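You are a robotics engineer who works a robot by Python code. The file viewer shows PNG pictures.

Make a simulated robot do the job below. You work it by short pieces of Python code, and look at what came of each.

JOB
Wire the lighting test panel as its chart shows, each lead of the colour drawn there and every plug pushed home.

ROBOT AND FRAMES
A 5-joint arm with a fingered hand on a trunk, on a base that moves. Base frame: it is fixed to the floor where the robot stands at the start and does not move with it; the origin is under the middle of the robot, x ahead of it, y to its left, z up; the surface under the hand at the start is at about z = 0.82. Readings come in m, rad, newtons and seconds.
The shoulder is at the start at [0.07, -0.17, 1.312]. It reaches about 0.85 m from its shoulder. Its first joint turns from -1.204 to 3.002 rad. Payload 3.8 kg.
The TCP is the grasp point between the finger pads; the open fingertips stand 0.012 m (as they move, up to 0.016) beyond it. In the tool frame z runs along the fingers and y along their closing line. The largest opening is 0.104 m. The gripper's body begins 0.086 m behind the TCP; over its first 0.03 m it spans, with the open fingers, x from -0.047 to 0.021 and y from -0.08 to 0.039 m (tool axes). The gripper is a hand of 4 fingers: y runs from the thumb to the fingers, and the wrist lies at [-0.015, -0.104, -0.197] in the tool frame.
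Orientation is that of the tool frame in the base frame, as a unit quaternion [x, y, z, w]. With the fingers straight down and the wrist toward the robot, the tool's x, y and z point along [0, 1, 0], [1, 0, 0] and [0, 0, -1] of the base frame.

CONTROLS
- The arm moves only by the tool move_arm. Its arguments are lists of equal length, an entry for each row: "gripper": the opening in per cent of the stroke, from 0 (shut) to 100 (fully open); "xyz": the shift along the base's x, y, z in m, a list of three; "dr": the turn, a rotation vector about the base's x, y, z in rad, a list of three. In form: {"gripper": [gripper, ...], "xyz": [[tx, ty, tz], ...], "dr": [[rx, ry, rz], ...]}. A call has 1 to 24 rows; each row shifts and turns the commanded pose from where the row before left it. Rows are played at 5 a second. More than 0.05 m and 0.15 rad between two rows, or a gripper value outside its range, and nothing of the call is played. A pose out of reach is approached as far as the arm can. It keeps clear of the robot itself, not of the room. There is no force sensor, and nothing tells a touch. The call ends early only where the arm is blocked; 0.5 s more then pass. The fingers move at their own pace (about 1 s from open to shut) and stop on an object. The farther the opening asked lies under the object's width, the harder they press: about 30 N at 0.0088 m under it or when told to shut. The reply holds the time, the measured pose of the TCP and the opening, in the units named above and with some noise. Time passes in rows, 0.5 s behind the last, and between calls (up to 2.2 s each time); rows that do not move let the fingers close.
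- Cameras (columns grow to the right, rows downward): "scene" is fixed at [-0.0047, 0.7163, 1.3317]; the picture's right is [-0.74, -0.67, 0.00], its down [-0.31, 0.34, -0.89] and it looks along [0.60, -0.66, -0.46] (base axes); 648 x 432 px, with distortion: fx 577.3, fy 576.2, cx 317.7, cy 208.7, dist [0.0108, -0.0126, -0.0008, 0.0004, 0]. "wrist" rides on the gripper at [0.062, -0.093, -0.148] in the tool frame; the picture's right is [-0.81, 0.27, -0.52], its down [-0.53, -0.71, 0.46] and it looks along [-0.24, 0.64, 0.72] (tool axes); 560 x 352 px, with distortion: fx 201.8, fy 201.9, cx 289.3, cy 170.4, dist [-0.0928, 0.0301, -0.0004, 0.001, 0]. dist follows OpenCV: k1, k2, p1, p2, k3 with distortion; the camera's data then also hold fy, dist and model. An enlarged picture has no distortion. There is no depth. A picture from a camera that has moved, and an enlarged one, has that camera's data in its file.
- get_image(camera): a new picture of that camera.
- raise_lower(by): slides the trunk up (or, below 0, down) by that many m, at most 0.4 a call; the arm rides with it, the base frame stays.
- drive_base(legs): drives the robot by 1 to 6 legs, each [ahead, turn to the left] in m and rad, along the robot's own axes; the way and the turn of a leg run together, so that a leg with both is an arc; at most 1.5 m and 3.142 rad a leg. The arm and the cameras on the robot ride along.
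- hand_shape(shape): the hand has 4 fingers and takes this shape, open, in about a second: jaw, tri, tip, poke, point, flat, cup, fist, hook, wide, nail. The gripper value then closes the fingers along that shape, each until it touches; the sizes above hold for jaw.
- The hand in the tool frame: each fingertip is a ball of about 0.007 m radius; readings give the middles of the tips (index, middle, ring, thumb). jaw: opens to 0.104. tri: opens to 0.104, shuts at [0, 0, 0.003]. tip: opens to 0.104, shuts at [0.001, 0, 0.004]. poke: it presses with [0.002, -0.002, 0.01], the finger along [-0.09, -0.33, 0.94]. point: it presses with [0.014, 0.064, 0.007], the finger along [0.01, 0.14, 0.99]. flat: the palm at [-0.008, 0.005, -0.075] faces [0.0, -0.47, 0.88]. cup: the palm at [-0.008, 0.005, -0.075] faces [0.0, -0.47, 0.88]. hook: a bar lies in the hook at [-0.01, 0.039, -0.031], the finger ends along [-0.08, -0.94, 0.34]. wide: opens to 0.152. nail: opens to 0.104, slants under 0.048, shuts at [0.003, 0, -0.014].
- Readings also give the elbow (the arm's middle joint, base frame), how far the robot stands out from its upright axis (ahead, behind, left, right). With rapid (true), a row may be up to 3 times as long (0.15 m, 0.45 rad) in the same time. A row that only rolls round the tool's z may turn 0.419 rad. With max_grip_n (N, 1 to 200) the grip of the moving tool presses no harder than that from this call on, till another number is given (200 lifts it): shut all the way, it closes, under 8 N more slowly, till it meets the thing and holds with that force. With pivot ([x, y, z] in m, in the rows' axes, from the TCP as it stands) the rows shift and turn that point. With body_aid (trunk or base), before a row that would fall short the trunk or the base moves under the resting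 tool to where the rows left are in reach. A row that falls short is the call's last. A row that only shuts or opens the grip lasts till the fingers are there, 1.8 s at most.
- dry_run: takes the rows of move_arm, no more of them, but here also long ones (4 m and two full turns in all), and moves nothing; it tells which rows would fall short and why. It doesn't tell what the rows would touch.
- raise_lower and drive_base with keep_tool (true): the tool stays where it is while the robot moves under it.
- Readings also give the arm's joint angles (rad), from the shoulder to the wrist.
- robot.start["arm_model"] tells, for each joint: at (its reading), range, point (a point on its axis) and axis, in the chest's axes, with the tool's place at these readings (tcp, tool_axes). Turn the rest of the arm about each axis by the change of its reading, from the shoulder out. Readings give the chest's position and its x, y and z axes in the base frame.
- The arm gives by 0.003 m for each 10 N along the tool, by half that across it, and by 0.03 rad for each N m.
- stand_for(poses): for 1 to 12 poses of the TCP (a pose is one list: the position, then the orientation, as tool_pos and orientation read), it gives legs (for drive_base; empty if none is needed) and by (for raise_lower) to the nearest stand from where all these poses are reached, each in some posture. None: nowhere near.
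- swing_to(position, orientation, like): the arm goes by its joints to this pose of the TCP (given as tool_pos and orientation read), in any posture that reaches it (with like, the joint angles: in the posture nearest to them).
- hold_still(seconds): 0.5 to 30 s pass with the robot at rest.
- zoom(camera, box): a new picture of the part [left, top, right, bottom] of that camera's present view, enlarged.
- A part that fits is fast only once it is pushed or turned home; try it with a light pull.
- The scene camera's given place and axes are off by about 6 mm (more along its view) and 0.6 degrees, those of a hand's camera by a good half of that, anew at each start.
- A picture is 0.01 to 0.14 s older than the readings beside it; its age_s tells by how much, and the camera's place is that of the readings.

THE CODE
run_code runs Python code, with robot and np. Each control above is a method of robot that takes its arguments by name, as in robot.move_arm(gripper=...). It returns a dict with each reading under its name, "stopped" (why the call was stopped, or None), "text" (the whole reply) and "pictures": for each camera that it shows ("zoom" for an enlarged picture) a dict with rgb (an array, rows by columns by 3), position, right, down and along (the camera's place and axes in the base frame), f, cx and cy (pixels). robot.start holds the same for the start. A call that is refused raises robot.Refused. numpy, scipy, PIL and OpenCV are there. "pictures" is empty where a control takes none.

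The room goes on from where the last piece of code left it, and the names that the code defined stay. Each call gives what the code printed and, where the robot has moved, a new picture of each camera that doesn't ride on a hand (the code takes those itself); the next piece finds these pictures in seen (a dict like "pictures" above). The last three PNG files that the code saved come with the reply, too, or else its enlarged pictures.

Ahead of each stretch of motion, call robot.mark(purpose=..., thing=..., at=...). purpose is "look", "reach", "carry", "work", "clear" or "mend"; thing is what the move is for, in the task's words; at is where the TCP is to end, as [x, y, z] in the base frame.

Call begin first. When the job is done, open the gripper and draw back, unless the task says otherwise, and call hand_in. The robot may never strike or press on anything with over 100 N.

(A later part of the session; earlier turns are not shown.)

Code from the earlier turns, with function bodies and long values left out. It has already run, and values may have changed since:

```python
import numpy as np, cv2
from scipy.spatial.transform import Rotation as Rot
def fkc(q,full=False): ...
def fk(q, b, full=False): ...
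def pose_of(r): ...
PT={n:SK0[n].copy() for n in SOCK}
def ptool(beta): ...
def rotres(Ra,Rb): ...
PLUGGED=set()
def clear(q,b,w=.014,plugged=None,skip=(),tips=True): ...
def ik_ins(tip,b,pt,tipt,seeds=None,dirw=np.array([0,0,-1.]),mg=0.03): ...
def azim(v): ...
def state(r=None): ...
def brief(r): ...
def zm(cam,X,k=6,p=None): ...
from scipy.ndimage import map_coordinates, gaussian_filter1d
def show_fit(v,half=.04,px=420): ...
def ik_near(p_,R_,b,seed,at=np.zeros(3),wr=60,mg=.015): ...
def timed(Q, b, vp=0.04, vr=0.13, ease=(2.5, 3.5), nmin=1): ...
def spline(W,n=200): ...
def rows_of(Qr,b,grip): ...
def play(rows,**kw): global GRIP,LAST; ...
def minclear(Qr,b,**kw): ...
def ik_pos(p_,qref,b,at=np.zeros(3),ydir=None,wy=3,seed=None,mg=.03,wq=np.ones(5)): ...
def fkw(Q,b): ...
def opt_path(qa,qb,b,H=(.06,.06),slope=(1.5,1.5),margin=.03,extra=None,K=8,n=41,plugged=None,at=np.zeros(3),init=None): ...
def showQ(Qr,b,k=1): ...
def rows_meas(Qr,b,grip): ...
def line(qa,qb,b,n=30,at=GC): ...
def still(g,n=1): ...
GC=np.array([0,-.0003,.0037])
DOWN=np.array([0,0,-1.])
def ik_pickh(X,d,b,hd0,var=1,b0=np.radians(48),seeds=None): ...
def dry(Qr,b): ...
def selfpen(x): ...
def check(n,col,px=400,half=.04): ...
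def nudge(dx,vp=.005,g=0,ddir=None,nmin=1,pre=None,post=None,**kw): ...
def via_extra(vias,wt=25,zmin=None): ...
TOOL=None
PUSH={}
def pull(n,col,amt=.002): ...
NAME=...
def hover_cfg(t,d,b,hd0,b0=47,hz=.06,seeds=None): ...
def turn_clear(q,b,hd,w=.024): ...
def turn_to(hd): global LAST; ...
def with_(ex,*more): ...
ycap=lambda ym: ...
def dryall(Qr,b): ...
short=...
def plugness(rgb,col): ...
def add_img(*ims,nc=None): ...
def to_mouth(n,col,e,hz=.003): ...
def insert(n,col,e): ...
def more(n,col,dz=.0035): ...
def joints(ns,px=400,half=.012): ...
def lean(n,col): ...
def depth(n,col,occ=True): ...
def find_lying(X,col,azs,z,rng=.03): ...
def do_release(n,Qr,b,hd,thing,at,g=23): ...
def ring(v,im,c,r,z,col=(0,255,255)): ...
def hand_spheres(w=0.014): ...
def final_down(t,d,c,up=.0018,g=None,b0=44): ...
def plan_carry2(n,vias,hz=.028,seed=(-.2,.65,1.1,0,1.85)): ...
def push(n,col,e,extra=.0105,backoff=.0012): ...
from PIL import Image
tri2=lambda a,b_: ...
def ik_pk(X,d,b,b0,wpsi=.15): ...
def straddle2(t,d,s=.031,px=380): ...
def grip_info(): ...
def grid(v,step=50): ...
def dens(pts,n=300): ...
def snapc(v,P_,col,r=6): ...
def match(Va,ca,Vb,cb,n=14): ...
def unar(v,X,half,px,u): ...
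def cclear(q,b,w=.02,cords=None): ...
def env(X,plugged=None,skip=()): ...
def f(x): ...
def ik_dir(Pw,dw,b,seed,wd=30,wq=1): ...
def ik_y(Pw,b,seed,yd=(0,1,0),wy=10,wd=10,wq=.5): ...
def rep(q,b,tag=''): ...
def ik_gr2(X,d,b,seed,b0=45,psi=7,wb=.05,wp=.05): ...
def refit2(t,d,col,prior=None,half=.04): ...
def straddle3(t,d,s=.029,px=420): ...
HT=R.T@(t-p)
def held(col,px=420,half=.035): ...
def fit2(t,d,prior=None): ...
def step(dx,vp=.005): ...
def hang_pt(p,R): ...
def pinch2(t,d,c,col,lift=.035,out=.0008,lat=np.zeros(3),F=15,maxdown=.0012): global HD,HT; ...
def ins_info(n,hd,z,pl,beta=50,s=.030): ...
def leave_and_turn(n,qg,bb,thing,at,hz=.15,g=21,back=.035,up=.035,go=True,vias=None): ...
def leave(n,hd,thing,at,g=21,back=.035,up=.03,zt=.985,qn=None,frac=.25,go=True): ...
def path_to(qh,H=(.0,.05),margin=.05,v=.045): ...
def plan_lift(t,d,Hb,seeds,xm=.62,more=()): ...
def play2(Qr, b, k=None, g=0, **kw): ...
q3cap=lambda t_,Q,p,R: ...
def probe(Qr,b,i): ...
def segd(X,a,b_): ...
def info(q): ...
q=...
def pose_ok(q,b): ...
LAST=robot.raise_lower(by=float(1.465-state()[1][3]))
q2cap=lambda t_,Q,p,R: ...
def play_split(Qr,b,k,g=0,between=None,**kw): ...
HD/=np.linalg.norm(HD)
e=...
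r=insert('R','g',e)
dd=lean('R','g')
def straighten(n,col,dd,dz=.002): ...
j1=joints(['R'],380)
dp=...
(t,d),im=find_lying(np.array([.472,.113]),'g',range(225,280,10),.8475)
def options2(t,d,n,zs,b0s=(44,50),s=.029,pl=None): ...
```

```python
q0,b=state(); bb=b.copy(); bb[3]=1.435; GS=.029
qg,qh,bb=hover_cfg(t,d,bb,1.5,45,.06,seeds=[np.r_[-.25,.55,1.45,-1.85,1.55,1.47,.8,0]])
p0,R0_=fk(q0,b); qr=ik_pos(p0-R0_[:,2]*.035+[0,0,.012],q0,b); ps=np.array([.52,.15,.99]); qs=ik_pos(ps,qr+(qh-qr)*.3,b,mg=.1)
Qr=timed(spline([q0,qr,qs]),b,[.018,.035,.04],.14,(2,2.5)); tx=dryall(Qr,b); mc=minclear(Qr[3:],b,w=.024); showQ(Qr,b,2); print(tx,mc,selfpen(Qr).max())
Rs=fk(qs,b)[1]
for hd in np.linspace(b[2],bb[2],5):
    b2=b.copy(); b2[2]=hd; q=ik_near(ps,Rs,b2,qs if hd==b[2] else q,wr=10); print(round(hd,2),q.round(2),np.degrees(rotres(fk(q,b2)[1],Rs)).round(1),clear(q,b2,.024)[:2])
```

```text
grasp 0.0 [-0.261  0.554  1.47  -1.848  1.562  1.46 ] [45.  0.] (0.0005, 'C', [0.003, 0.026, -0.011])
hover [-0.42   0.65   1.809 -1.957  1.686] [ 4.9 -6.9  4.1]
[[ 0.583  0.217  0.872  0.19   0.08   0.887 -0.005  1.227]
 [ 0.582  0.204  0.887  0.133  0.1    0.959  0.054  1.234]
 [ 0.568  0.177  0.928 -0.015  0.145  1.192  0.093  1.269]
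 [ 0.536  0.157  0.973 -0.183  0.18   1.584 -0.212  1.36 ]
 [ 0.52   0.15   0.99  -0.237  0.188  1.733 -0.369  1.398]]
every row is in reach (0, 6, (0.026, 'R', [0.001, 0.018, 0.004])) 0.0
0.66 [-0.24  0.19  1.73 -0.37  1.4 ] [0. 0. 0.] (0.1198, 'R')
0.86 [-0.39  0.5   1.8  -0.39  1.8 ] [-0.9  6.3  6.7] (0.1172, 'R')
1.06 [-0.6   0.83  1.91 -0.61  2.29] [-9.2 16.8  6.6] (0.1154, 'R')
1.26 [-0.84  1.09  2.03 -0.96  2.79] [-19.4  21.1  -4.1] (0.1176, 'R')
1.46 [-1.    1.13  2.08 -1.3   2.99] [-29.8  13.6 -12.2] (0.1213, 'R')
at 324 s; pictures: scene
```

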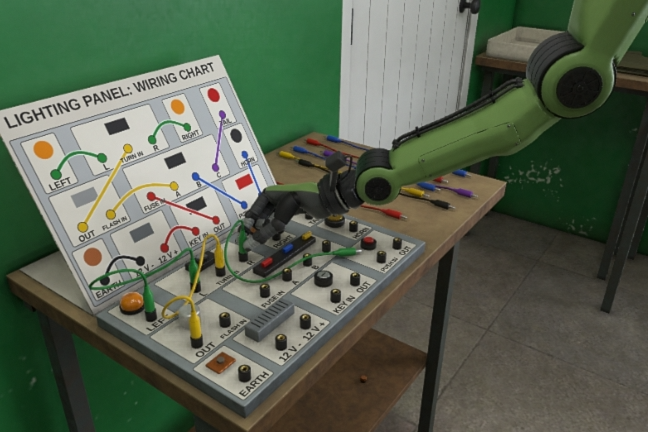

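```python
def leave_to_hover(n,qh,bb,thing,at,g=21,back=.035,up=.02,go=True,H=(.05,.03)):
    global LAST
    q0,b=state(); p0,R0_=fk(q0,b); qr=ik_pos(p0-R0_[:,2]*back+[0,0,up],q0,b)
    Q=opt_path(qr,qh,b,H=H,slope=(1,1),margin=.05,extra=with_(short,lambda t,Q,p,R:selfpen(Q)*60)); Q=np.r_[spline([q0,qr],30),Q[1:]]; Q=gaussian_filter1d(Q,5,axis=0,mode='nearest'); Q[0]=q0; Q[-1]=qh
    Qr=timed(Q,b,[.025,.047,.047,.047,.047,.047],.145,(2,3)); tx=dryall(Qr,b); mc=minclear(Qr[3:],b,w=.024); b1=b.copy(); b1[3]=max(b[3],bb[3]); tc=turn_clear(qh,b1,bb[2]); showQ(Qr,b,3); print(len(Qr),tx,mc,tc)
    ok='every row' in tx and mc[2][0]>.012 and tc[0]>.015 and len(Qr)<30
    if ok and go:
        robot.mark(purpose='clear',thing='plug in socket '+NAME[n],at=[float(x) for x in fk(Qr[3],b)[0]]); play(still(g))
        robot.mark(purpose='reach',thing=thing,at=[float(x) for x in at]); play(rows_meas(Qr,b,g))
        dz=bb[3]-state()[1][3]
        if dz>.008: LAST=robot.raise_lower(by=float(dz))
        if abs(bb[2]-b[2])>.012: turn_to(bb[2])
        if dz<-.008: LAST=robot.raise_lower(by=float(bb[3]-state()[1][3])); brief(LAST)
    return ok
if leave_to_hover('R',qh,bb,'second plug of the green lead',t-d*GS): t,d=refit2(t,d,'g',None,.045)
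```

```text
[[ 0.583  0.214  0.877  0.172  0.086  0.912  0.011  1.23 ]
 [ 0.572  0.16   0.94  -0.057  0.185  1.335 -0.08   1.29 ]
 [ 0.542  0.061  0.96  -0.275  0.388  1.782 -0.643  1.383]
 [ 0.506 -0.04   0.961 -0.382  0.547  1.988 -1.156  1.459]
 [ 0.471 -0.136  0.967 -0.426  0.641  2.05  -1.593  1.537]
 [ 0.434 -0.224  0.965 -0.436  0.676  1.953 -1.894  1.626]
 [ 0.412 -0.262  0.946 -0.42   0.65   1.809 -1.957  1.686]]
20 every row is in reach (0, 17, (0.0382, 'R', [0.0, -0.019, 0.003])) (0.0763, 'button', [0.0, -0.019, 0.003])
t 325.4 stop None p [0.5821 0.2152 0.8713] w 0.0226 q [ 0.185  0.08   0.894 -0.009  1.227] b [ 0.0014 -0.0003  0.6591  1.4645] model err [-0.9 -0.3 -0.2] [-0.5  1.3  0.9]
t 329.7 stop None p [ 0.412  -0.2612  0.9458] w 0.0221 q [-0.421  0.649  1.817 -1.962  1.688] b [ 0.0014 -0.0004  0.6591  1.4645] model err [ 0.1 -0.4 -0.2] [-0.7  0.4 -0.4]
t 332.3 stop None p [0.4746 0.1083 0.9462] w 0.0221 q [-0.421  0.649  1.813 -1.958  1.688] b [ 0.0017 -0.0006  1.4486  1.4645] model err [-1.7  1.2  1. ] [-0.3  0.1  0.7]
t 333.3 stop None p [0.4749 0.1075 0.9171] w 0.0221 q [-0.419  0.648  1.806 -1.951  1.686] b [ 0.0004 -0.0001  1.4477  1.4379] model err [-1.  -0.1  0.1] [ 3.  -0.9  0.4]
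refine ['C', 'PIN', 'KOUT', 'HORN', 'POUT', 'A', 'KIN'] cost 0.6 tool-reading mm [ 0.   0.3 -0.5]
moved mm [ 0.9 -1.7 -1.6] grip pt [ 1.6 -1.9 -1.7] [-0.3471 -0.9157 -0.2026] [(125, 0.19, [-0.0, -0.0]), (125, 0.11, [-0.0, 0.2])]
at 333 s; pictures: scene, m.png
```

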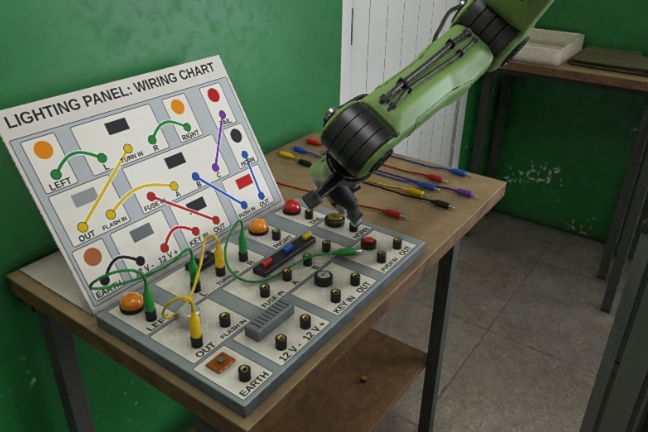

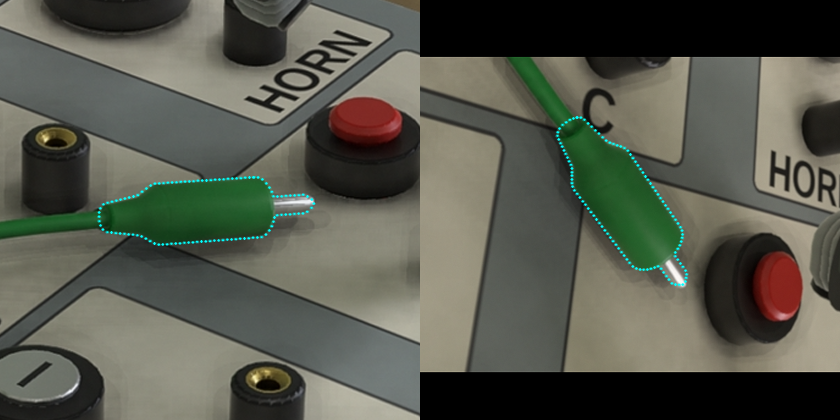

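```python
def descend2(t,d,b0=46,out=.0008,g=21,w=.0224,psi=0,go=True,back=0.):
    global qg
    q0,b=state(); corr=TOOL[0]-fk(q0,b)[0]*.3-pose_of(LAST)[0]*.7; u=np.array([0,0,1.])-d*d[2]; u/=np.linalg.norm(u); X=t-d*GS+u*out-corr*.6
    qg=ik_gr2(X,d,b,qg,b0,psi,wb=.12,wp=.02); p1,R1=fk(qg,b); qa=ik_pos(X+[0,0,.02],qg,b,at=GC,ydir=R1[:,1],wy=8)
    Qr=timed(np.r_[line(q0,qa,b,20),line(qa,qg,b,12)[1:]],b,[.02,.018,.008],.1,(1.5,2)); tx=dryall(Qr,b); cl=[clear(q,b,w,skip=['panel','table'])[:2] for q in Qr[-4:]]; print(tx,cl)
    if go and 'every row' in tx and min(c[0] for c in cl)>-.0005:
        play(rows_meas(Qr,b,g)); return straddle3(t,d,GS)
for GS,b0 in ((.029,45),(.028,47),(.027,48)): descend2(t,d,b0,w=.0195,go=False)
GS=.028; c=descend2(t,d,47,g=18.5,w=.0195)
```

```text
grasp 0.01 [-0.246  0.547  1.444 -1.829  1.575] [46.  -0.1]
every row is in reach [(0.0153, 'C'), (0.005, 'C'), (0.0002, 'C'), (-0.0016, 'C')]
grasp 0.0 [-0.255  0.548  1.454 -1.825  1.586] [46.5  0. ]
every row is in reach [(0.0158, 'C'), (0.0055, 'C'), (0.0005, 'C'), (-0.0012, 'C')]
grasp 0.02 [-0.261  0.548  1.459 -1.822  1.592] [46.8  0.1]
every row is in reach [(0.0162, 'C'), (0.0061, 'C'), (0.0007, 'C'), (-0.0008, 'C')]
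grasp 0.0 [-0.255  0.548  1.454 -1.825  1.586] [46.5  0. ]
every row is in reach [(0.0158, 'C'), (0.0055, 'C'), (0.0005, 'C'), (-0.0012, 'C')]
at 333 s; pictures: scene
```

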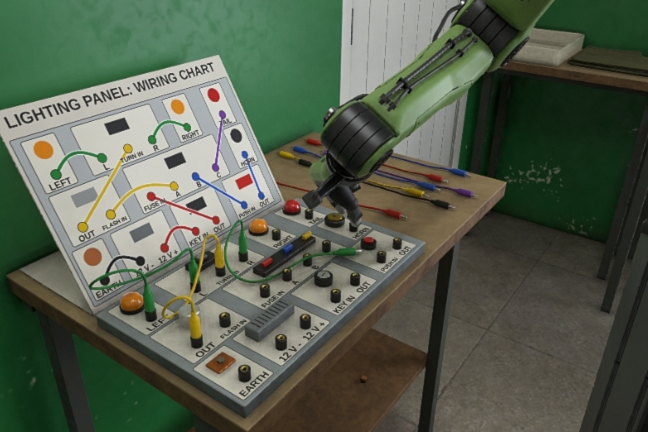

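```python
for psi in (-7,7): descend2(t,d,47,w=.0195,psi=psi,go=False); print(psi,fk(qg,state()[1])[1][:,1])
psi=7 if fk(qg,state()[1])[1][2,1]>0 else -7
c=descend2(t,d,47,g=18.5,w=.0195,psi=psi)
```

```text
grasp 2.21 [-0.109  0.529  1.241 -1.879  1.32 ] [33.2 -6.4]
every row is in reach [(0.012, 'C'), (0.0013, 'C'), (-0.0053, 'C'), (-0.0066, 'C')]
-7 [ 0.938  -0.3298 -0.1068]
grasp 8.54 [-0.363  0.568  1.58  -1.744  1.764] [56.3  3.1]
every row is in reach [(0.0163, 'C'), (0.0074, 'C'), (0.0036, 'C'), (0.002, 'C')]
7 [ 0.928  -0.3708  0.0351]
grasp 8.54 [-0.363  0.568  1.58  -1.744  1.764] [56.3  3.1]
every row is in reach [(0.0163, 'C'), (0.0074, 'C'), (0.0036, 'C'), (0.002, 'C')]
t 334.8 stop None p [0.4762 0.1108 0.8525] w 0.02 q [-0.356  0.565  1.573 -1.747  1.758] b [-0.      0.0001  1.4479  1.438 ] model err [1.  0.2 0.1] [ 0.1 -2.   2.3]
refine ['C', 'PIN', 'KOUT', 'POUT', 'A', 'KIN', 'RIGHT'] cost 1.2 tool-reading mm [-0.9 -0.2  0. ]
plug - GC: along 0.5 y 1.1 out 0.4 dir in tool [-0.83   0.012  0.558] w 0.02 [[0.0008, 0.0164, 0.0037], [-0.001, -0.0157, 0.0028]]
at 335 s; pictures: scene, m.png
```

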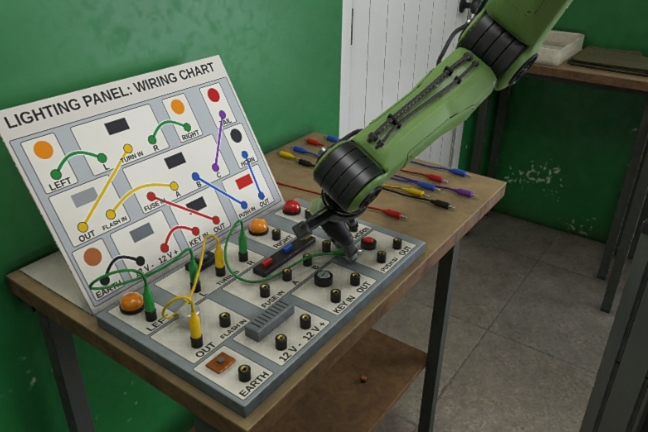

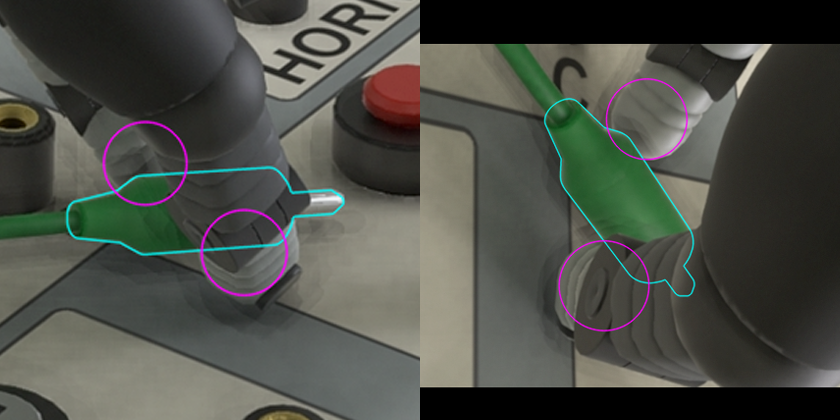

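```python
q0,b=state(); good=True
for be in (54,57,60):
    hd_=ptool(np.radians(be)); o2=ik_ins(PT['RIGHT']-[0,0,.024],b,hd_,GC+hd_*.028,[np.array([-.4,.8,.6,.8,1.9])],mg=.05); o3=ik_ins(PT['RIGHT']-[0,0,.0134],b,hd_,GC+hd_*.028,[o2.x],mg=.05); print(be,round(o2.cost,1),o2.x.round(2),round(o3.cost,1),o3.x.round(2),clear(o3.x,b,.012,skip=['RIGHT']))
    for z in (1.40,):
        b2=b.copy(); b2[3]=z; o2=ik_ins(PT['RIGHT']-[0,0,.024],b2,hd_,GC+hd_*.028,[np.array([-.4,.8,.6,.8,1.9])],mg=.05); print('    ',z,round(o2.cost,1),o2.x.round(2))
Image.fromarray(seen['scene']['rgb'][:20,:20]).save('m.png')
```

```text
54 0.0 [-0.29  0.71  0.29  1.01  1.95] 0.0 [-0.34  0.74  0.37  1.    1.96] (0.0119, 'lampR', [0.002, 0.016, -0.003])
     1.4 0.0 [-0.45  0.81  0.51  1.    1.99]
57 0.0 [-0.17  0.68  0.09  1.12  1.96] 0.0 [-0.26  0.71  0.23  1.09  1.98] (0.0115, 'lampR', [0.002, 0.016, -0.003])
     1.4 0.0 [-0.39  0.78  0.41  1.07  2.01]
60 39.3 [-0.17  0.68  0.08  1.14  1.98] 4.8 [-0.18  0.69  0.08  1.17  1.99] (0.0112, 'lampT', [-0.03, 0.025, -0.085])
     1.4 0.0 [-0.32  0.76  0.3   1.15  2.03]
at 335 s; pictures: m.png
```

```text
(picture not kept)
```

```python
robot.mark(purpose='carry',thing='second plug of the green lead to socket RIGHT',at=[float(x) for x in PT['RIGHT']+[0,0,.06]])
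V=pinch2(t,d,c,'g',F=15,lat=np.array([-.003,0,0]))
q0,b=state(); b2=b.copy(); b2[3]=1.39
q1=ik_ins(PT['RIGHT']+[0,0,.028],b2,HD,HT,[np.array([-.5,.85,.6,1.,2.])]).x; rep(q1,b2,'hover'); rep(q1,b,'before lowering')
for Pw in ([.56,.14,1.03],[.63,.17,1.04],[.645,.17,1.0],[.64,.16,.96]): rep(ik_pos(np.array(Pw),q1+[0,.2,.3,-.4,0],b,mg=.08),b)
```

```text
t 337.0 stop None p [0.4778 0.1092 0.8532] w 0.0082 q [-0.358  0.567  1.573 -1.747  1.758] b [ 0.0006 -0.0001  1.4478  1.4379] model err [ 1.1 -0.   0.5] [-3.4  0.5  0.2]
t 337.0 w 0.0082 [ 1.4 12.5  4.6] [ -1.4 -12.    2.7] gap 24.7 dOUT 3.3
t 338.3 stop None p [0.4729 0.1093 0.8867] w 0.0081 q [-0.379  0.6    1.695 -1.885  1.74 ] b [0.0007 0.0001 1.4479 1.4379] model err [-0.5 -0.1 -1. ] [ 1.4 -0.2  0.4]
t 338.3 w 0.0081 [ 1.4 12.5  4.6] [ -1.4 -12.    2.7] gap 24.7 dOUT 3.3
refine ['PIN', 'KOUT', 'POUT', 'A', 'KIN', 'RIGHT', 'FUSE'] cost 0.7 tool-reading mm [0.2 0.2 0.6]
held [-0.0245  0.0023  0.0171] [-0.8815  0.053   0.4693] beta 62.0 out 0.4 s 28.0 y 0.5 [(52, 0.11, [0.0, 0.1]), (73, 0.15, [0.0, -0.1])]
   out_GC 0.3
hover [0.598 0.141 0.913] [-0.52  0.91  0.54  1.19  2.15] d [-0. -0. -1.] y [ 0.76  0.65 -0.05] (0.0355, 'lampR')
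before lowering [0.598 0.141 0.961] [-0.52  0.91  0.54  1.19  2.15] d [-0. -0. -1.] y [ 0.76  0.65 -0.05] (0.0642, 'chart')
 [0.56 0.14 1.03] [-0.84  1.18  0.85  1.26  2.19] d [-0.02 -0.13 -0.99] y [ 0.44  0.88 -0.18] (0.1159, 'chart')
 [0.63 0.17 1.04] [-0.75  1.24  0.75  1.14  2.19] d [ 0.15 -0.15 -0.98] y [ 0.55  0.83 -0.1 ] (0.0725, 'chart')
 [0.645 0.17  1.   ] [-0.7   1.16  0.77  0.95  2.17] d [ 0.18 -0.2  -0.96] y [ 0.68  0.73 -0.07] (0.0496, 'chart')
 [0.64 0.16 0.96] [-0.67  1.06  0.78  0.83  2.15] d [ 0.16 -0.23 -0.96] y [ 0.77  0.63 -0.08] (0.0405, 'chart')
at 338 s; pictures: scene, m.png
```

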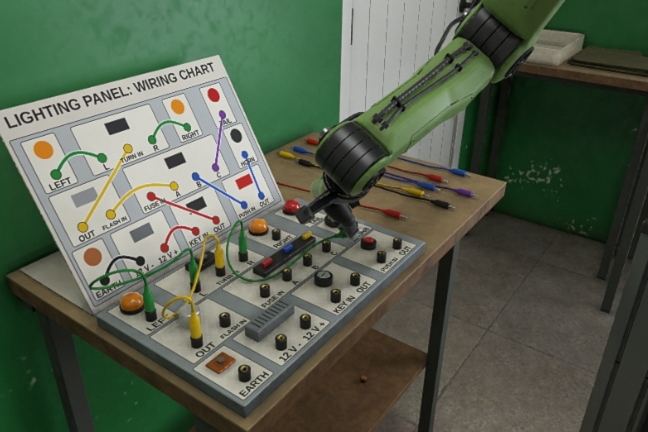

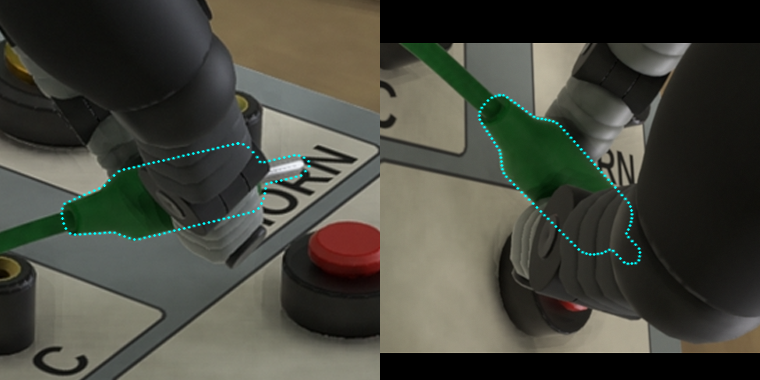

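```python
HD[1]=.02; HD/=np.linalg.norm(HD); q0,b=state(); b2=b.copy(); b2[3]=1.368
q1=ik_ins(PT['RIGHT']+[0,0,.028],b2,HD,HT,[np.array([-.5,.85,.6,1.,2.])]).x; o=ik_ins(PT['RIGHT']-[0,0,.024],b2,HD,HT,[q1],mg=.05); print(o.cost,o.x,clear(ik_ins(PT['RIGHT']-[0,0,.0134],b2,HD,HT,[q1]).x,b2,.012,skip=['RIGHT']))
qv=ik_pos(np.array([.648,.165,.985]),q1+[-.1,.15,.25,-.3,0],b2,mg=.08); rep(qv,b2,'via low'); rep(qv,b,'via')
Q=opt_path(q0,qv,b,H=(.05,0),slope=(1,0),margin=.045,K=9,extra=with_(via_extra([(.5,np.array([.55,.125,1.02]))],30),short,lambda t_,Q,p,R:np.maximum(0,np.linalg.norm(p-PT['R']-[0,0,.04],axis=1)-.2)*60))
Qr=timed(Q,b,.04,.14,(2,3)); pp,Rr,_=fkw(Qr,b); print(np.c_[pp,Qr,Rr@HD].round(2)[::3]); tx=dryall(Qr,b); mc=minclear(Qr,b); print(len(Qr),tx,mc)
if 'every row' in tx and mc[2][0]>.012 and len(Qr)<34:
    play_split(Qr,b,len(Qr)//2); grip_info(); v0=zm('scene',np.array([.60,.19,.95]),2.5)
    LAST=robot.raise_lower(by=float(b2[3]-state()[1][3])); brief(LAST); V=held('g',300); add_img(zm('scene',np.array([.60,.19,.92]),3)['rgb'])
```

```text
5.656048081094348e-26 [-0.4218  0.826   0.4218  1.1844  2.0923] (0.005, 'lampR', [-0.01, 0.033, -0.031])
via low [0.648 0.165 0.985] [-0.75  1.27  0.69  1.19  2.16] d [ 0.19 -0.18 -0.97] y [ 0.54  0.84 -0.07] (0.0332, 'chart')
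via [0.648 0.165 1.055] [-0.75  1.27  0.69  1.19  2.16] d [ 0.19 -0.18 -0.97] y [ 0.54  0.84 -0.07] (0.0681, 'chart')
[[ 0.47  0.11  0.89 -0.38  0.6   1.7  -1.88  1.74 -0.33 -0.94 -0.06]
 [ 0.5   0.11  0.92 -0.55  0.75  1.9  -1.76  1.74 -0.09 -0.98 -0.15]
 [ 0.53  0.12  0.96 -0.81  1.03  2.05 -1.52  1.76  0.31 -0.94 -0.14]
 [ 0.56  0.14  0.97 -1.04  1.35  1.99 -1.19  1.79  0.63 -0.77 -0.08]
 [ 0.6   0.17  0.94 -1.1   1.47  1.71 -0.62  1.87  0.73 -0.63 -0.26]
 [ 0.62  0.19  0.94 -1.07  1.47  1.42 -0.05  1.95  0.66 -0.55 -0.51]
 [ 0.64  0.18  0.98 -0.98  1.41  1.11  0.52  2.04  0.48 -0.44 -0.76]
 [ 0.65  0.17  1.04 -0.8   1.3   0.78  1.06  2.14  0.24 -0.24 -0.94]]
24 would fall short: row 12, 13, 14, 15, 16, 17, 18, 19, 20, 21, 22, 23 (row 12: the arm can't take that pose from this posture; short by 0.014 m and 0.087 rad; another posture of the arm reaches the last pose; with body_aid the robot looks for a place from which the rows are in reach) (0, 24, (0.0289, 'C', [0.001, 0.014, 0.004]))
at 338 s; pictures: scene
```

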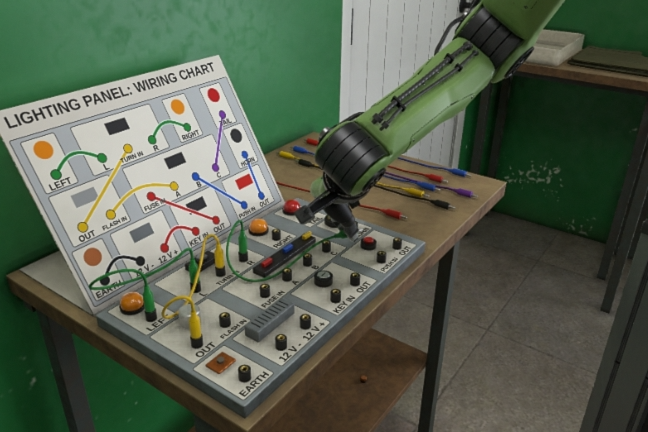

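```python
cands=[]
for lim,via in ((-1.0,[.55,.16,.97]),(-.92,[.55,.2,.96]),(-.85,[.56,.22,.95])):
    Q=opt_path(q0,qv,b,H=(.05,0),slope=(1,0),margin=.04,K=9,extra=with_(via_extra([(.5,np.array(via))],20),short,lambda t_,Q,p,R:np.maximum(0,lim-Q[:,0])*60,lambda t_,Q,p,R:np.maximum(0,np.linalg.norm(p-PT['R']-[0,0,.04],axis=1)-.2)*60))
    Qr=timed(Q,b,.04,.14,(2,3)); pp,Rr,_=fkw(Qr,b); print(np.c_[pp,Qr].round(2)[::3]); tx=dryall(Qr,b); mc=minclear(Qr,b); print(len(Qr),tx[:120],mc); cands.append(Qr)
Image.fromarray(seen['scene']['rgb'][:20,:20]).save('m.png')
```

```text
[[ 0.47  0.11  0.89 -0.38  0.6   1.7  -1.88  1.74]
 [ 0.51  0.13  0.93 -0.53  0.76  1.9  -1.78  1.75]
 [ 0.54  0.15  0.95 -0.76  1.02  1.98 -1.41  1.8 ]
 [ 0.58  0.18  0.94 -0.96  1.29  1.81 -0.85  1.87]
 [ 0.61  0.2   0.94 -1.    1.4   1.53 -0.27  1.95]
 [ 0.63  0.2   0.96 -0.97  1.39  1.22  0.31  2.03]
 [ 0.64  0.18  1.02 -0.85  1.32  0.88  0.89  2.12]
 [ 0.65  0.17  1.05 -0.75  1.27  0.69  1.19  2.16]]
22 would fall short: row 12, 13, 14, 15, 16, 17, 18, 19, 20, 21 (row 12: the arm can't take that pose from this posture; sh (0, 22, (0.0289, 'C', [0.001, 0.014, 0.004]))
[[ 0.47  0.11  0.89 -0.38  0.6   1.7  -1.88  1.74]
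 [ 0.5   0.13  0.93 -0.51  0.75  1.9  -1.77  1.74]
 [ 0.53  0.17  0.95 -0.71  0.99  1.99 -1.41  1.77]
 [ 0.56  0.21  0.95 -0.87  1.23  1.85 -0.86  1.83]
 [ 0.59  0.23  0.95 -0.92  1.35  1.57 -0.28  1.91]
 [ 0.62  0.22  0.97 -0.91  1.36  1.25  0.31  2.  ]
 [ 0.64  0.19  1.02 -0.83  1.31  0.9   0.89  2.1 ]
 [ 0.65  0.17  1.05 -0.75  1.27  0.69  1.19  2.16]]
22 would fall short: row 12, 13, 14, 15, 16, 17, 18, 19, 20, 21 (row 12: the arm can't take that pose from this posture; sh (0, 22, (0.0289, 'C', [0.001, 0.014, 0.004]))
[[ 0.47  0.11  0.89 -0.38  0.6   1.7  -1.88  1.74]
 [ 0.5   0.14  0.93 -0.5   0.75  1.9  -1.79  1.75]
 [ 0.53  0.18  0.96 -0.68  0.98  1.98 -1.41  1.79]
 [ 0.56  0.22  0.94 -0.81  1.17  1.82 -0.84  1.86]
 [ 0.59  0.24  0.94 -0.85  1.28  1.56 -0.26  1.94]
 [ 0.61  0.23  0.97 -0.85  1.31  1.25  0.32  2.02]
 [ 0.64  0.19  1.02 -0.8   1.29  0.89  0.9   2.11]
 [ 0.65  0.17  1.05 -0.75  1.27  0.69  1.19  2.16]]
22 would fall short: row 13, 14, 15, 16, 17, 18, 19, 20, 21 (row 13: the arm can't take that pose from this posture; short  (0, 22, (0.0289, 'C', [0.001, 0.014, 0.004]))
at 338 s; pictures: scene, m.png
```

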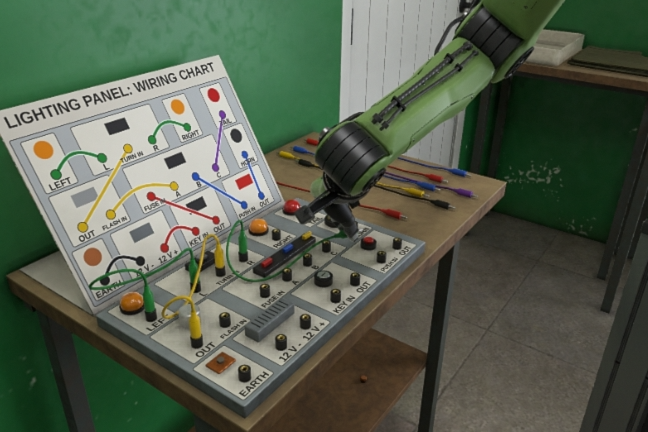

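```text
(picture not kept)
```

```python
def jac(q):
    p,R=fkc(q); J=[]
    for j in range(5):
        dq=np.zeros(5); dq[j]=1e-5; p2,R2=fkc(q+dq); J.append(np.r_[(p2-p),rotres(R2,R)]/1e-5)
    return np.array(J).T,R
def sing(q):
    J,R=jac(np.array(q,float)); s=np.linalg.svd(J*np.array([1,1,1,.16,.16,.16])[:,None])[1][-1]
    n=np.linalg.svd(J.T)[2][-1]; n=n/np.linalg.norm(n[3:]); return round(s,4),(R.T@n[3:]).round(2),n[3:].round(2),n[:3].round(2)
for q in cands[0][7:16]: print(q.round(2),*sing(q))
print('earlier refused'); 
for q in ([-0.44,1.69,2.28,-1.24,1.54],[-0.43,1.72,2.25,-0.96,1.69],[-0.44,1.76,2.18,-0.52,1.92]): print(q,*sing(q))
print('passed')
for q in ([-.8,1.27,2.,-.95,1.76],[-.76,1.24,1.81,-.56,1.88],[-.7,1.15,1.61,-.2,1.97],[-.794,1.361,1.574,-.107,1.58],[-.679,1.467,1.456,-.265,2.348],[-.55,1.54,2.3,-.8,2.01]): print(q,*sing(q))
print(dry(cands[0],b)[:900])
Image.fromarray(seen['scene']['rgb'][:20,:20]).save('m.png')
```

```text
[-0.84  1.11  1.95 -1.23  1.82] 0.0457 [ 1.   -0.09  0.04] [ 0.81  0.52 -0.26] [ 0.58 -0.98  1.57]
[-0.91  1.21  1.89 -1.05  1.85] 0.0384 [ 0.96 -0.25  0.14] [ 0.6   0.72 -0.34] [ 1.19 -0.55  0.86]
[-0.96  1.29  1.81 -0.85  1.87] 0.0355 [-0.87  0.42 -0.24] [-0.33 -0.86  0.39] [-1.9   0.16  0.48]
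[-0.99  1.34  1.72 -0.66  1.9 ] 0.0385 [-0.79  0.53 -0.3 ] [-0.12 -0.91  0.39] [-2.67  0.06  2.25]
[-1.    1.38  1.63 -0.46  1.93] 0.0456 [-0.79  0.53 -0.31] [-0.07 -0.94  0.32] [-3.55  0.4   4.28]
[-1.    1.4   1.53 -0.27  1.95] 0.0542 [ 0.89 -0.38  0.23] [ 0.22  0.96 -0.17] [ 4.52 -1.26 -6.44]
[-1.    1.41  1.42 -0.08  1.98] 0.0618 [ 1.   -0.07  0.05] [0.5  0.86 0.08] [ 4.92 -2.37 -7.68]
[-0.98  1.4   1.32  0.12  2.  ] 0.0679 [ 0.96  0.25 -0.14] [0.72 0.62 0.31] [ 4.2  -2.99 -6.96]
[-0.97  1.39  1.22  0.31  2.03] 0.0748 [ 0.87  0.44 -0.24] [0.8  0.4  0.44] [ 3.22 -3.12 -5.59]
earlier refused
[-0.44, 1.69, 2.28, -1.24, 1.54] 0.0091 [-0.92 -0.32  0.2 ] [-0.56 -0.83 -0.02] [ 0.58  0.82 -2.26]
[-0.43, 1.72, 2.25, -0.96, 1.69] 0.0223 [ 0.58  0.72 -0.38] [0.56 0.55 0.61] [-3.82 -2.92  3.  ]
[-0.44, 1.76, 2.18, -0.52, 1.92] 0.048 [-0.62 -0.71  0.32] [-0.49 -0.5  -0.71] [10.92  6.86 -6.21]
passed
[-0.8, 1.27, 2.0, -0.95, 1.76] 0.0319 [-0.9   0.38 -0.2 ] [-0.31 -0.91  0.29] [-2.11 -0.13  0.17]
[-0.76, 1.24, 1.81, -0.56, 1.88] 0.0532 [ 0.83 -0.48  0.28] [ 0.2   0.97 -0.14] [ 3.26  0.24 -1.92]
[-0.7, 1.15, 1.61, -0.2, 1.97] 0.0741 [ 0.93 -0.3   0.2 ] [0.38 0.89 0.24] [ 3.57 -0.41 -2.73]
[-0.794, 1.361, 1.574, -0.107, 1.58] 0.0687 [ 0.99  0.09 -0.07] [0.3  0.94 0.16] [ 5.84 -0.87 -5.93]
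[-0.679, 1.467, 1.456, -0.265, 2.348] 0.0459 [ 0.71 -0.59  0.38] [ 0.31  0.94 -0.13] [ 9.97 -2.84 -7.62]
[-0.55, 1.54, 2.3, -0.8, 2.01] 0.0331 [ 0.18  0.86 -0.48] [ 0.6  -0.28  0.75] [-5.66 -4.7   3.26]
would fall short: row 12, 13, 14, 15, 16, 17, 18, 19, 20, 21 (row 12: the arm can't take that pose from this posture; short by 0.012 m and 0.087 rad; another posture of the arm reaches the last pose; with body_aid the robot looks for a place from which the rows are in reach)
fingertips at the last pose, as now bent (base frame): [[0.652, 0.178, 1.053], [0.689, 0.139, 1.09], [0.701, 0.128, 1.082], [0.641, 0.156, 1.054]]
at 338 s; pictures: scene, m.png
```

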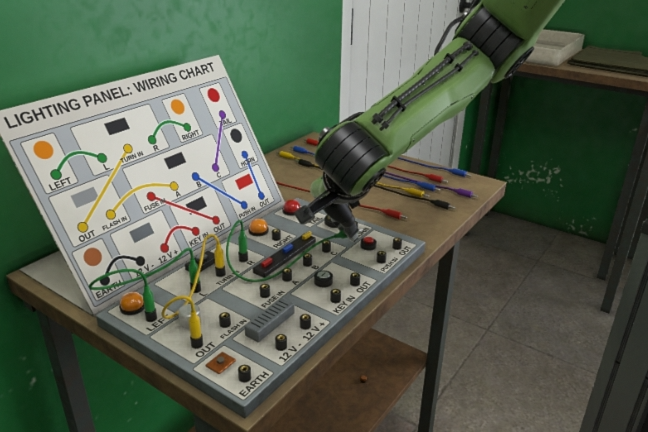

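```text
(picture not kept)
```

```python
Qr=cands[0]; Qd=spline(Qr,400); idx=lambda i:int(np.argmin(np.abs(Qd-Qr[i]).sum(1)))
fine=np.r_[Qr[[0,2,4,6]],Qd[np.linspace(idx(8),idx(15),21).astype(int)]]; print('fine',dry(fine,b)[:130])
for off in ([.003,0,0],[-.003,0,0],[0,.003,0],[0,-.003,0],[0,0,.003],[0,0,-.003]):
    rows=rows_meas(Qr,b,0); rows['xyz'][5]=(np.array(rows['xyz'][5])+off).tolist(); print(off,robot.dry_run(**rows)['text'][:135].split('\n')[0])
print(robot.dry_run(gripper=[0.],xyz=[[0,0,0.]],dr=[[0,0,0.]])['text']); print(np.array([pose_of(LAST)[0]+pose_of(LAST)[1]@f for f in np.array(LAST['fingertips'])]))
Image.fromarray(seen['scene']['rgb'][:20,:20]).save('m.png')
```

```text
fine would fall short: row 13, 14, 15, 16, 17, 18, 19, 20, 21, 22, 23, 24 (row 13: the arm can't take that pose from this posture; shor
[0.003, 0, 0] every row is in reach
[-0.003, 0, 0] would fall short: row 11, 13, 14, 15, 16, 17, 18, 19, 20, 21 (row 11: the arm can't take that pose from this posture; short by 0.006 m 
[0, 0.003, 0] every row is in reach
[0, -0.003, 0] would fall short: row 10, 12, 13, 14, 15, 16, 17, 18, 19, 20, 21 (row 10: the arm can't take that pose from this posture; short by 0.00
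[0, 0, 0.003] would fall short: row 10, 12, 13, 14, 15, 16, 17, 18, 19, 20, 21 (row 10: the arm can't take that pose from this posture; short by 0.00
[0, 0, -0.003] every row is in reach
every row is in reach
fingertips at the last pose, as now bent (base frame): [[0.485, 0.105, 0.885], [0.473, 0.128, 0.944], [0.465, 0.117, 0.957], [0.462, 0.112, 0.885]]
[[0.4847 0.1042 0.8828]
 [0.4721 0.1271 0.9425]
 [0.4646 0.1167 0.9556]
 [0.461  0.1113 0.884 ]]
at 338 s; pictures: scene, m.png
```

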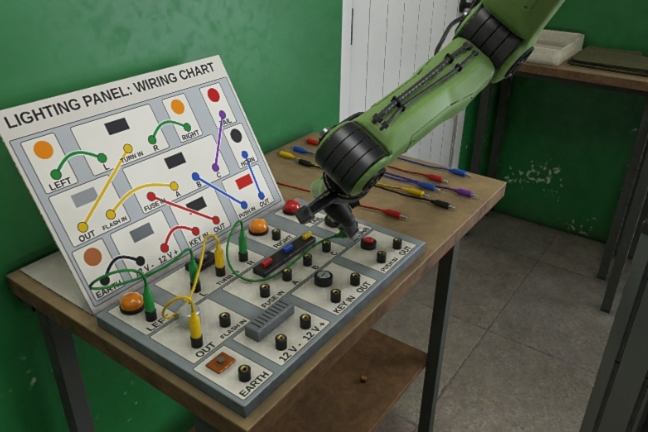

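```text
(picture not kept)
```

```python
def poses_of(Qr,b,off=None,meas=True):
    p,R=pose_of(LAST); Ps=[fk(q,b) for q in Qr]; n=len(Ps)-1
    w_=np.array([np.linalg.norm(Ps[i+1][0]-Ps[i][0])+.2*np.linalg.norm(rotres(Ps[i+1][1],Ps[i][1])) for i in range(n)])+1e-9; f=np.r_[0,np.cumsum(w_)]/w_.sum()
    ep=(p-Ps[0][0])*meas; eR=rotres(R,Ps[0][1])*meas; bump=np.clip(np.minimum(f,1-f)/.2,0,1); off=np.zeros(3) if off is None else np.array(off)
    return [(a+ep*(1-k)+off*u,Rot.from_rotvec(eR*(1-k)).as_matrix()@B) for (a,B),k,u in zip(Ps,f,bump)]
def rows_p(Ps,g):
    n=len(Ps)-1; g=list(np.broadcast_to(g,n).astype(float))
    return dict(gripper=[float(x) for x in g],xyz=[(Ps[i+1][0]-Ps[i][0]).tolist() for i in range(n)],dr=[rotres(Ps[i+1][1],Ps[i][1]).tolist() for i in range(n)])
def dry_p(Ps):
    tx=robot.dry_run(**rows_p(Ps[:25],0))['text']
    if len(Ps)>25 and 'every row' in tx:
        idx=np.unique(np.r_[np.linspace(0,23,max(25-(len(Ps)-24),2)).round().astype(int),np.arange(24,len(Ps))]) if len(Ps)<40 else np.linspace(0,len(Ps)-1,25).round().astype(int); tx=robot.dry_run(**rows_p([Ps[i] for i in idx],0))['text']
    return tx.split('\n')[0]
def ease_at(Qr,k): return np.r_[Qr[:k],[Qr[k-1]+(Qr[k]-Qr[k-1])*.7,Qr[k],Qr[k]+(Qr[k+1]-Qr[k])*.3],Qr[k+1:]],k+1
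def safe(Qr,b):
    for off in ([0,0,0],[1.5,1.5,-1.5],[-1.5,-1.5,1.5],[2.5,2.5,-2.5],[-2.5,-2.5,2.5],[2.5,-2.5,0],[-2.5,2.5,0],[0,0,-3.5],[0,0,3.5]):
        Ps=poses_of(Qr,b,np.array(off)/1000); tx=dry_p(Ps)
        if 'every row' in tx: print('in reach with offset',off,len(Ps)); return Ps
    print('REFUSED',tx[:200]); return None
def run(Qr,b,g=0,k=None,**kw):
    if len(Qr)>25 or k is not None: Qr,k=ease_at(Qr,len(Qr)//2 if k is None else k)
    Ps=safe(Qr,b)
    if Ps is None: return False
    if k is None: play(rows_p(Ps,g),**kw); return not LAST['stopped']
    play(rows_p(Ps[:k+1],g),**kw); ft=np.array(LAST['fingertips'])
    if LAST['stopped'] or (g==0 and np.linalg.norm(ft[0]-ft[3])<.017): print('HALTED'); return False
    play(rows_p(Ps[k:],g)); return not LAST['stopped']
Q=opt_path(q0,qv,b,H=(.05,0),slope=(1,0),margin=.045,K=9,extra=with_(via_extra([(.5,np.array([.55,.15,1.0]))],25),short,lambda t_,Q,p,R:np.maximum(0,-1.04-Q[:,0])*60,lambda t_,Q,p,R:np.maximum(0,np.linalg.norm(p-PT['R']-[0,0,.04],axis=1)-.2)*60))
Qr=timed(Q,b,.04,.14,(2,3)); showQ(Qr,b,3); mc=minclear(Qr,b); print(mc)
if mc[2][0]>.012 and run(Qr,b):
    grip_info(); v0=zm('scene',np.array([.60,.19,.95]),2.5); Image.fromarray(v0['rgb']).save('m.png')
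```

```text
[[ 0.473  0.109  0.888 -0.379  0.6    1.695 -1.885  1.74 ]
 [ 0.5    0.122  0.926 -0.548  0.754  1.905 -1.75   1.752]
 [ 0.534  0.142  0.956 -0.8    1.037  2.01  -1.415  1.792]
 [ 0.575  0.169  0.949 -1.005  1.34   1.857 -0.911  1.86 ]
 [ 0.614  0.189  0.938 -1.039  1.429  1.546 -0.312  1.942]
 [ 0.634  0.191  0.96  -0.994  1.411  1.23   0.287  2.026]
 [ 0.645  0.177  1.016 -0.858  1.325  0.885  0.887  2.114]
 [ 0.648  0.165  1.055 -0.748  1.269  0.689  1.186  2.161]]
(0, 22, (0.0289, 'C', [0.001, 0.014, 0.004]))
in reach with offset [1.5, 1.5, -1.5] 22
t 343.3 stop None p [0.6509 0.1655 1.0559] w 0.0093 q [-0.744  1.271  0.675  1.201  2.168] b [-0.0001  0.0004  1.4479  1.4359] model err [ 1.7  0.9 -0.6] [ 1.4  2.1 -0.6]
t 343.3 w 0.0093 [1.3 9.6 4.2] [ -1.4 -12.    2.7] gap 21.8 dOUT 2.9
at 343 s; pictures: scene, m.png
```

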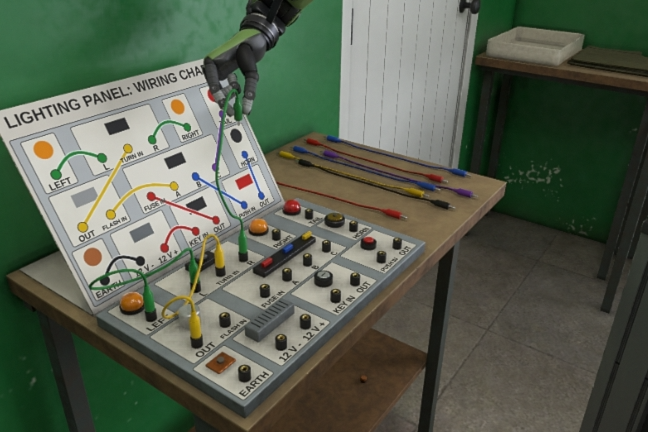

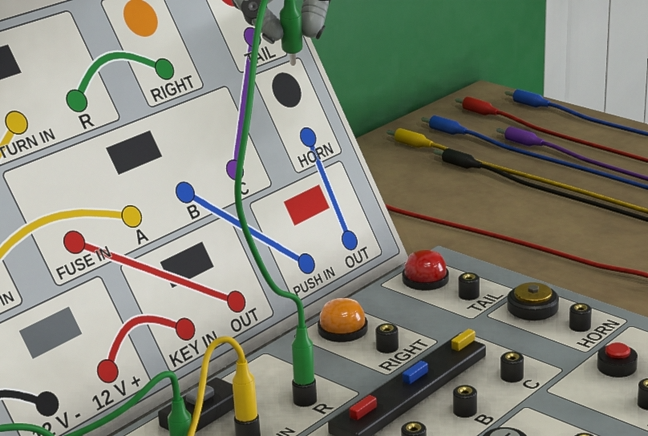

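```python
LAST=robot.raise_lower(by=float(1.368-state()[1][3])); brief(LAST); V=held('g',300); HD[1]*=.5; HD/=np.linalg.norm(HD)
q0,b=state(); q1=ik_ins(PT['RIGHT']+[0,0,.028],b,HD,HT,[np.array([-.5,.85,.6,1.,2.])]).x
qm=ik_pos(np.array([.632,.152,.935]),(q0+q1)/2,b,mg=.06); Qr=timed(spline([q0,qm,q1]),b,.022,.1,(2,2.5)); mc=minclear(Qr,b); print(mc)
if mc[2][0]>.01 and run(Qr,b): e=check('RIGHT','g',330); add_img(zm('scene',np.array([.60,.19,.89]),3)['rgb'])
```

```text
t 344.6 stop None p [0.6489 0.1656 0.9887] w 0.0093 q [-0.742  1.272  0.677  1.199  2.168] b [-0.0004 -0.0007  1.4479  1.368 ] model err [-0.1  0.6 -0.3] [-2.7 -0.9  1.5]
refine ['RIGHT', 'A', 'FUSE', 'KOUT', 'KIN'] cost 1.9 tool-reading mm [ 1.7 -0.4  0.5]
held [-0.0261  0.0012  0.0149] [-0.9195  0.0317  0.3919] beta 66.9 out 0.3 s 28.5 y 1.5 [(82, 0.07, [-1.2, 1.0]), (70, 0.18, [0.1, -0.4])]
   out_GC 0.0
(4, 9, (0.0219, 'chart', [-0.03, 0.025, -0.085]))
in reach with offset [0, 0, 0] 9
t 346.6 stop None p [0.5996 0.1398 0.9108] w 0.0093 q [-0.457  0.906  0.428  1.347  2.166] b [-0.0001 -0.0008  1.4479  1.368 ] model err [ 1.3 -0.3 -1.8] [ 0.4 -0.9 -2.4]
refine ['B', 'A'] cost 0.8 tool-reading mm [-0.6  0.4  0.6]
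held [-0.0259  0.0013  0.0134] [-0.9244  0.0451  0.3788] beta 67.7 out -0.5 s 27.8 y 1.2 [(88, 0.09, [-1.6, 0.2]), (51, 0.12, [0.0, -0.1])]
tip-RIGHT [ 3.4 -0.7 27.1] dir [ 0.038  0.012 -0.999] tips [0.0013, 0.0096, 0.0042] [-0.0014, -0.012, 0.0027]
at 347 s; pictures: scene, m.png
```

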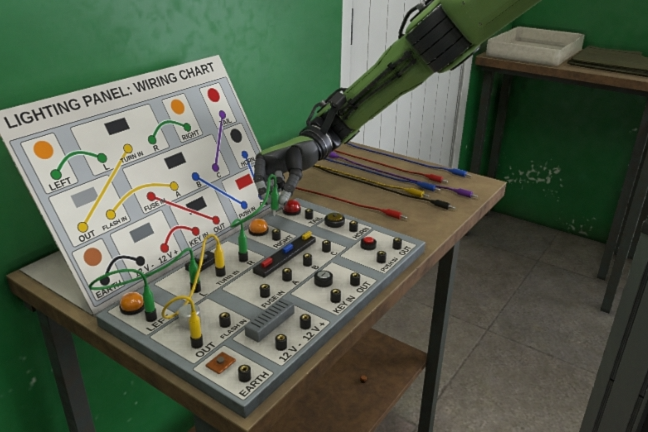

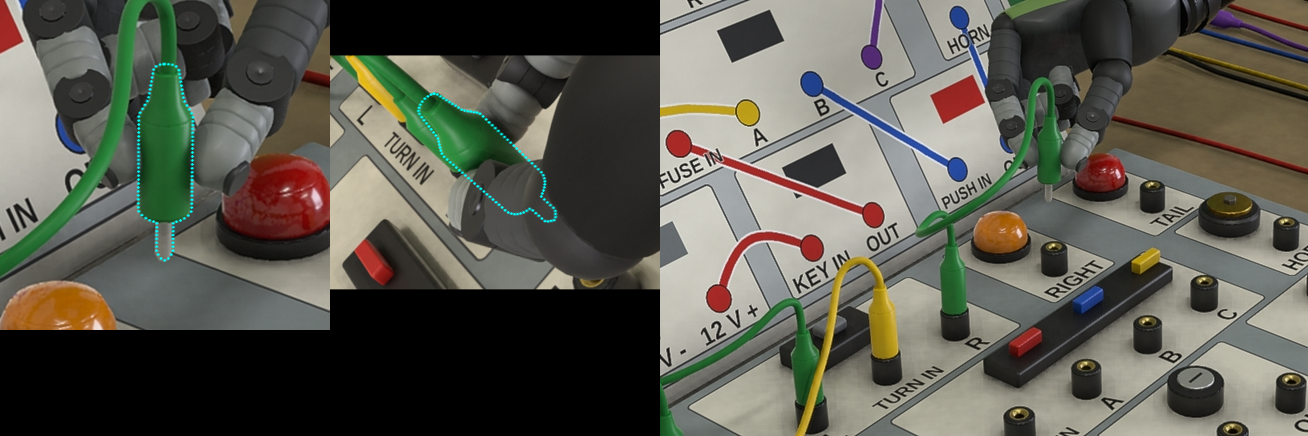

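```python
q0,b=state(); HD[1]=.02; HD/=np.linalg.norm(HD)
def allclear(q,b,skip=(),w=.012,n=4):
    p,R=fk(q,b); S,_=hand_spheres(w); X=S[:,:3]@R.T+p; D=env(X,None,skip); return sorted([(round(float((D[k]-S[:,3]).min()),4),k,S[np.argmin(D[k]-S[:,3]),:3].round(3).tolist()) for k in D])[:n]
for z in (b[3],1.34,1.31):
    b2=b.copy(); b2[3]=z; o=ik_ins(PT['RIGHT']-[0,0,.0134],b2,HD,HT,[q0],mg=.03); o2=ik_ins(PT['RIGHT']-[0,0,.025],b2,HD,HT,[o.x],mg=.03); print(z,round(o.cost,1),o.x.round(2),round(o2.cost,1),o2.x.round(2),round(azim(fk(o.x,b2)[1][:,2])),allclear(o.x,b2,['RIGHT']))
print(LAST['fingertips'])
Image.fromarray(seen['scene']['rgb'][:20,:20]).save('m.png')
```

```text
1.368 0.0 [-0.33  0.8   0.27  1.31  2.14] 0.0 [-0.28  0.77  0.2   1.31  2.13] 123 [(-0.0027, 'lampT', [-0.028, 0.002, -0.097]), (0.0027, 'lampR', [-0.01, 0.033, -0.031]), (0.0093, 'panel', [-0.028, 0.025, -0.037]), (0.021, 'TAIL', [-0.026, -0.022, -0.108])]
1.34 0.0 [-0.42  0.87  0.39  1.33  2.17] 0.0 [-0.38  0.84  0.35  1.32  2.16] 129 [(0.0008, 'lampR', [-0.01, 0.033, -0.031]), (0.0008, 'lampT', [-0.028, 0.002, -0.097]), (0.0093, 'panel', [-0.028, 0.025, -0.037]), (0.0176, 'chart', [-0.03, 0.025, -0.085])]
1.31 0.0 [-0.49  0.94  0.46  1.37  2.2 ] 0.0 [-0.46  0.91  0.44  1.35  2.19] 135 [(-0.0024, 'lampR', [-0.028, 0.025, -0.037]), (0.003, 'lampT', [-0.026, -0.022, -0.108]), (0.0093, 'panel', [-0.028, 0.025, -0.037]), (0.0119, 'chart', [-0.03, 0.025, -0.085])]
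[[0.0013, 0.0096, 0.0042], [-0.0078, -0.002, -0.0589], [-0.0253, -0.004, -0.0657], [-0.0014, -0.012, 0.0027]]
at 347 s; pictures: m.png
```

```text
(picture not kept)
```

```python
e=to_mouth('RIGHT','g',e); a_=np.array(Image.open('m.png')); print(allclear(state()[0],state()[1],['RIGHT']))
if np.hypot(*e[:2])<.0022:
    robot.mark(purpose='work',thing='green plug into socket RIGHT',at=[float(x) for x in np.array(LAST['tool_pos'])-[0,0,e[2]+.008]])
    q0,b=state(); p,R=fk(q0,b); tip=p+R@HT; dd=R@HD+(DOWN-TOOL[1]@HD)*.6
    q1=ik_ins(tip-[e[0],e[1],e[2]+.001],b,HD,HT,[q0],dirw=dd,mg=.01).x; q2=ik_ins(tip-[e[0],e[1],e[2]+.0085],b,HD,HT,[q1],dirw=dd,mg=.01).x
    play(rows_of(timed(np.r_[line(q0,q1,b,5,HT),line(q1,q2,b,5,HT)[1:]],b,.004,.04,(1.2,1.2)),b,0)); e=check('RIGHT','g',380); add_img(a_[:,:380])
```

```text
t 347.7 stop None p [0.5959 0.1418 0.8875] w 0.0093 q [-0.394  0.845  0.358  1.321  2.162] b [-0.0002 -0.0008  1.4479  1.368 ] model err [-0.   0.9 -1.5] [0.8 2.1 0.1]
refine ['C', 'B'] cost 0.5 tool-reading mm [ 0.1 -0.8  0. ]
held [-0.0256  0.0016  0.0142] [-0.918   0.0552  0.3927] beta 66.8 out -0.2 s 27.9 y 1.3 [(73, 0.12, [-1.4, 0.4]), (56, 0.1, [0.1, -0.2])]
tip-RIGHT [-0.4  1.1  3.2] dir [ 0.015  0.034 -0.999] tips [0.0013, 0.0096, 0.0042] [-0.0014, -0.012, 0.0027]
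[(0.0134, 'lampR', [-0.028, 0.025, -0.037]), (0.0166, 'lampT', [-0.028, 0.002, -0.097]), (0.0277, 'panel', [-0.028, 0.025, -0.037]), (0.0297, 'chart', [-0.03, 0.025, -0.085])]
t 349.3 stop None p [0.5965 0.1417 0.877 ] w 0.0096 q [-0.386  0.827  0.353  1.281  2.166] b [-0.0006 -0.0009  1.4479  1.368 ] model err [0.6 1.5 0.1] [-0.4 -3.   1.7]
refine ['C', 'B'] cost 0.9 tool-reading mm [ 0.1 -1.5 -0.4]
held [-0.0255  0.0021  0.0136] [-0.9319  0.054   0.3586] beta 69.0 out 0.3 s 27.9 y 1.0 [(70, 0.05, [-0.9, 0.2]), (68, 0.09, [0.1, -0.2])]
tip-RIGHT [ 0.5 -0.7 -7.3] dir [ 0.029 -0.02  -0.999] tips [0.0021, 0.0106, 0.004] [-0.0014, -0.0113, 0.0027]
at 349 s; pictures: scene, m.png
```

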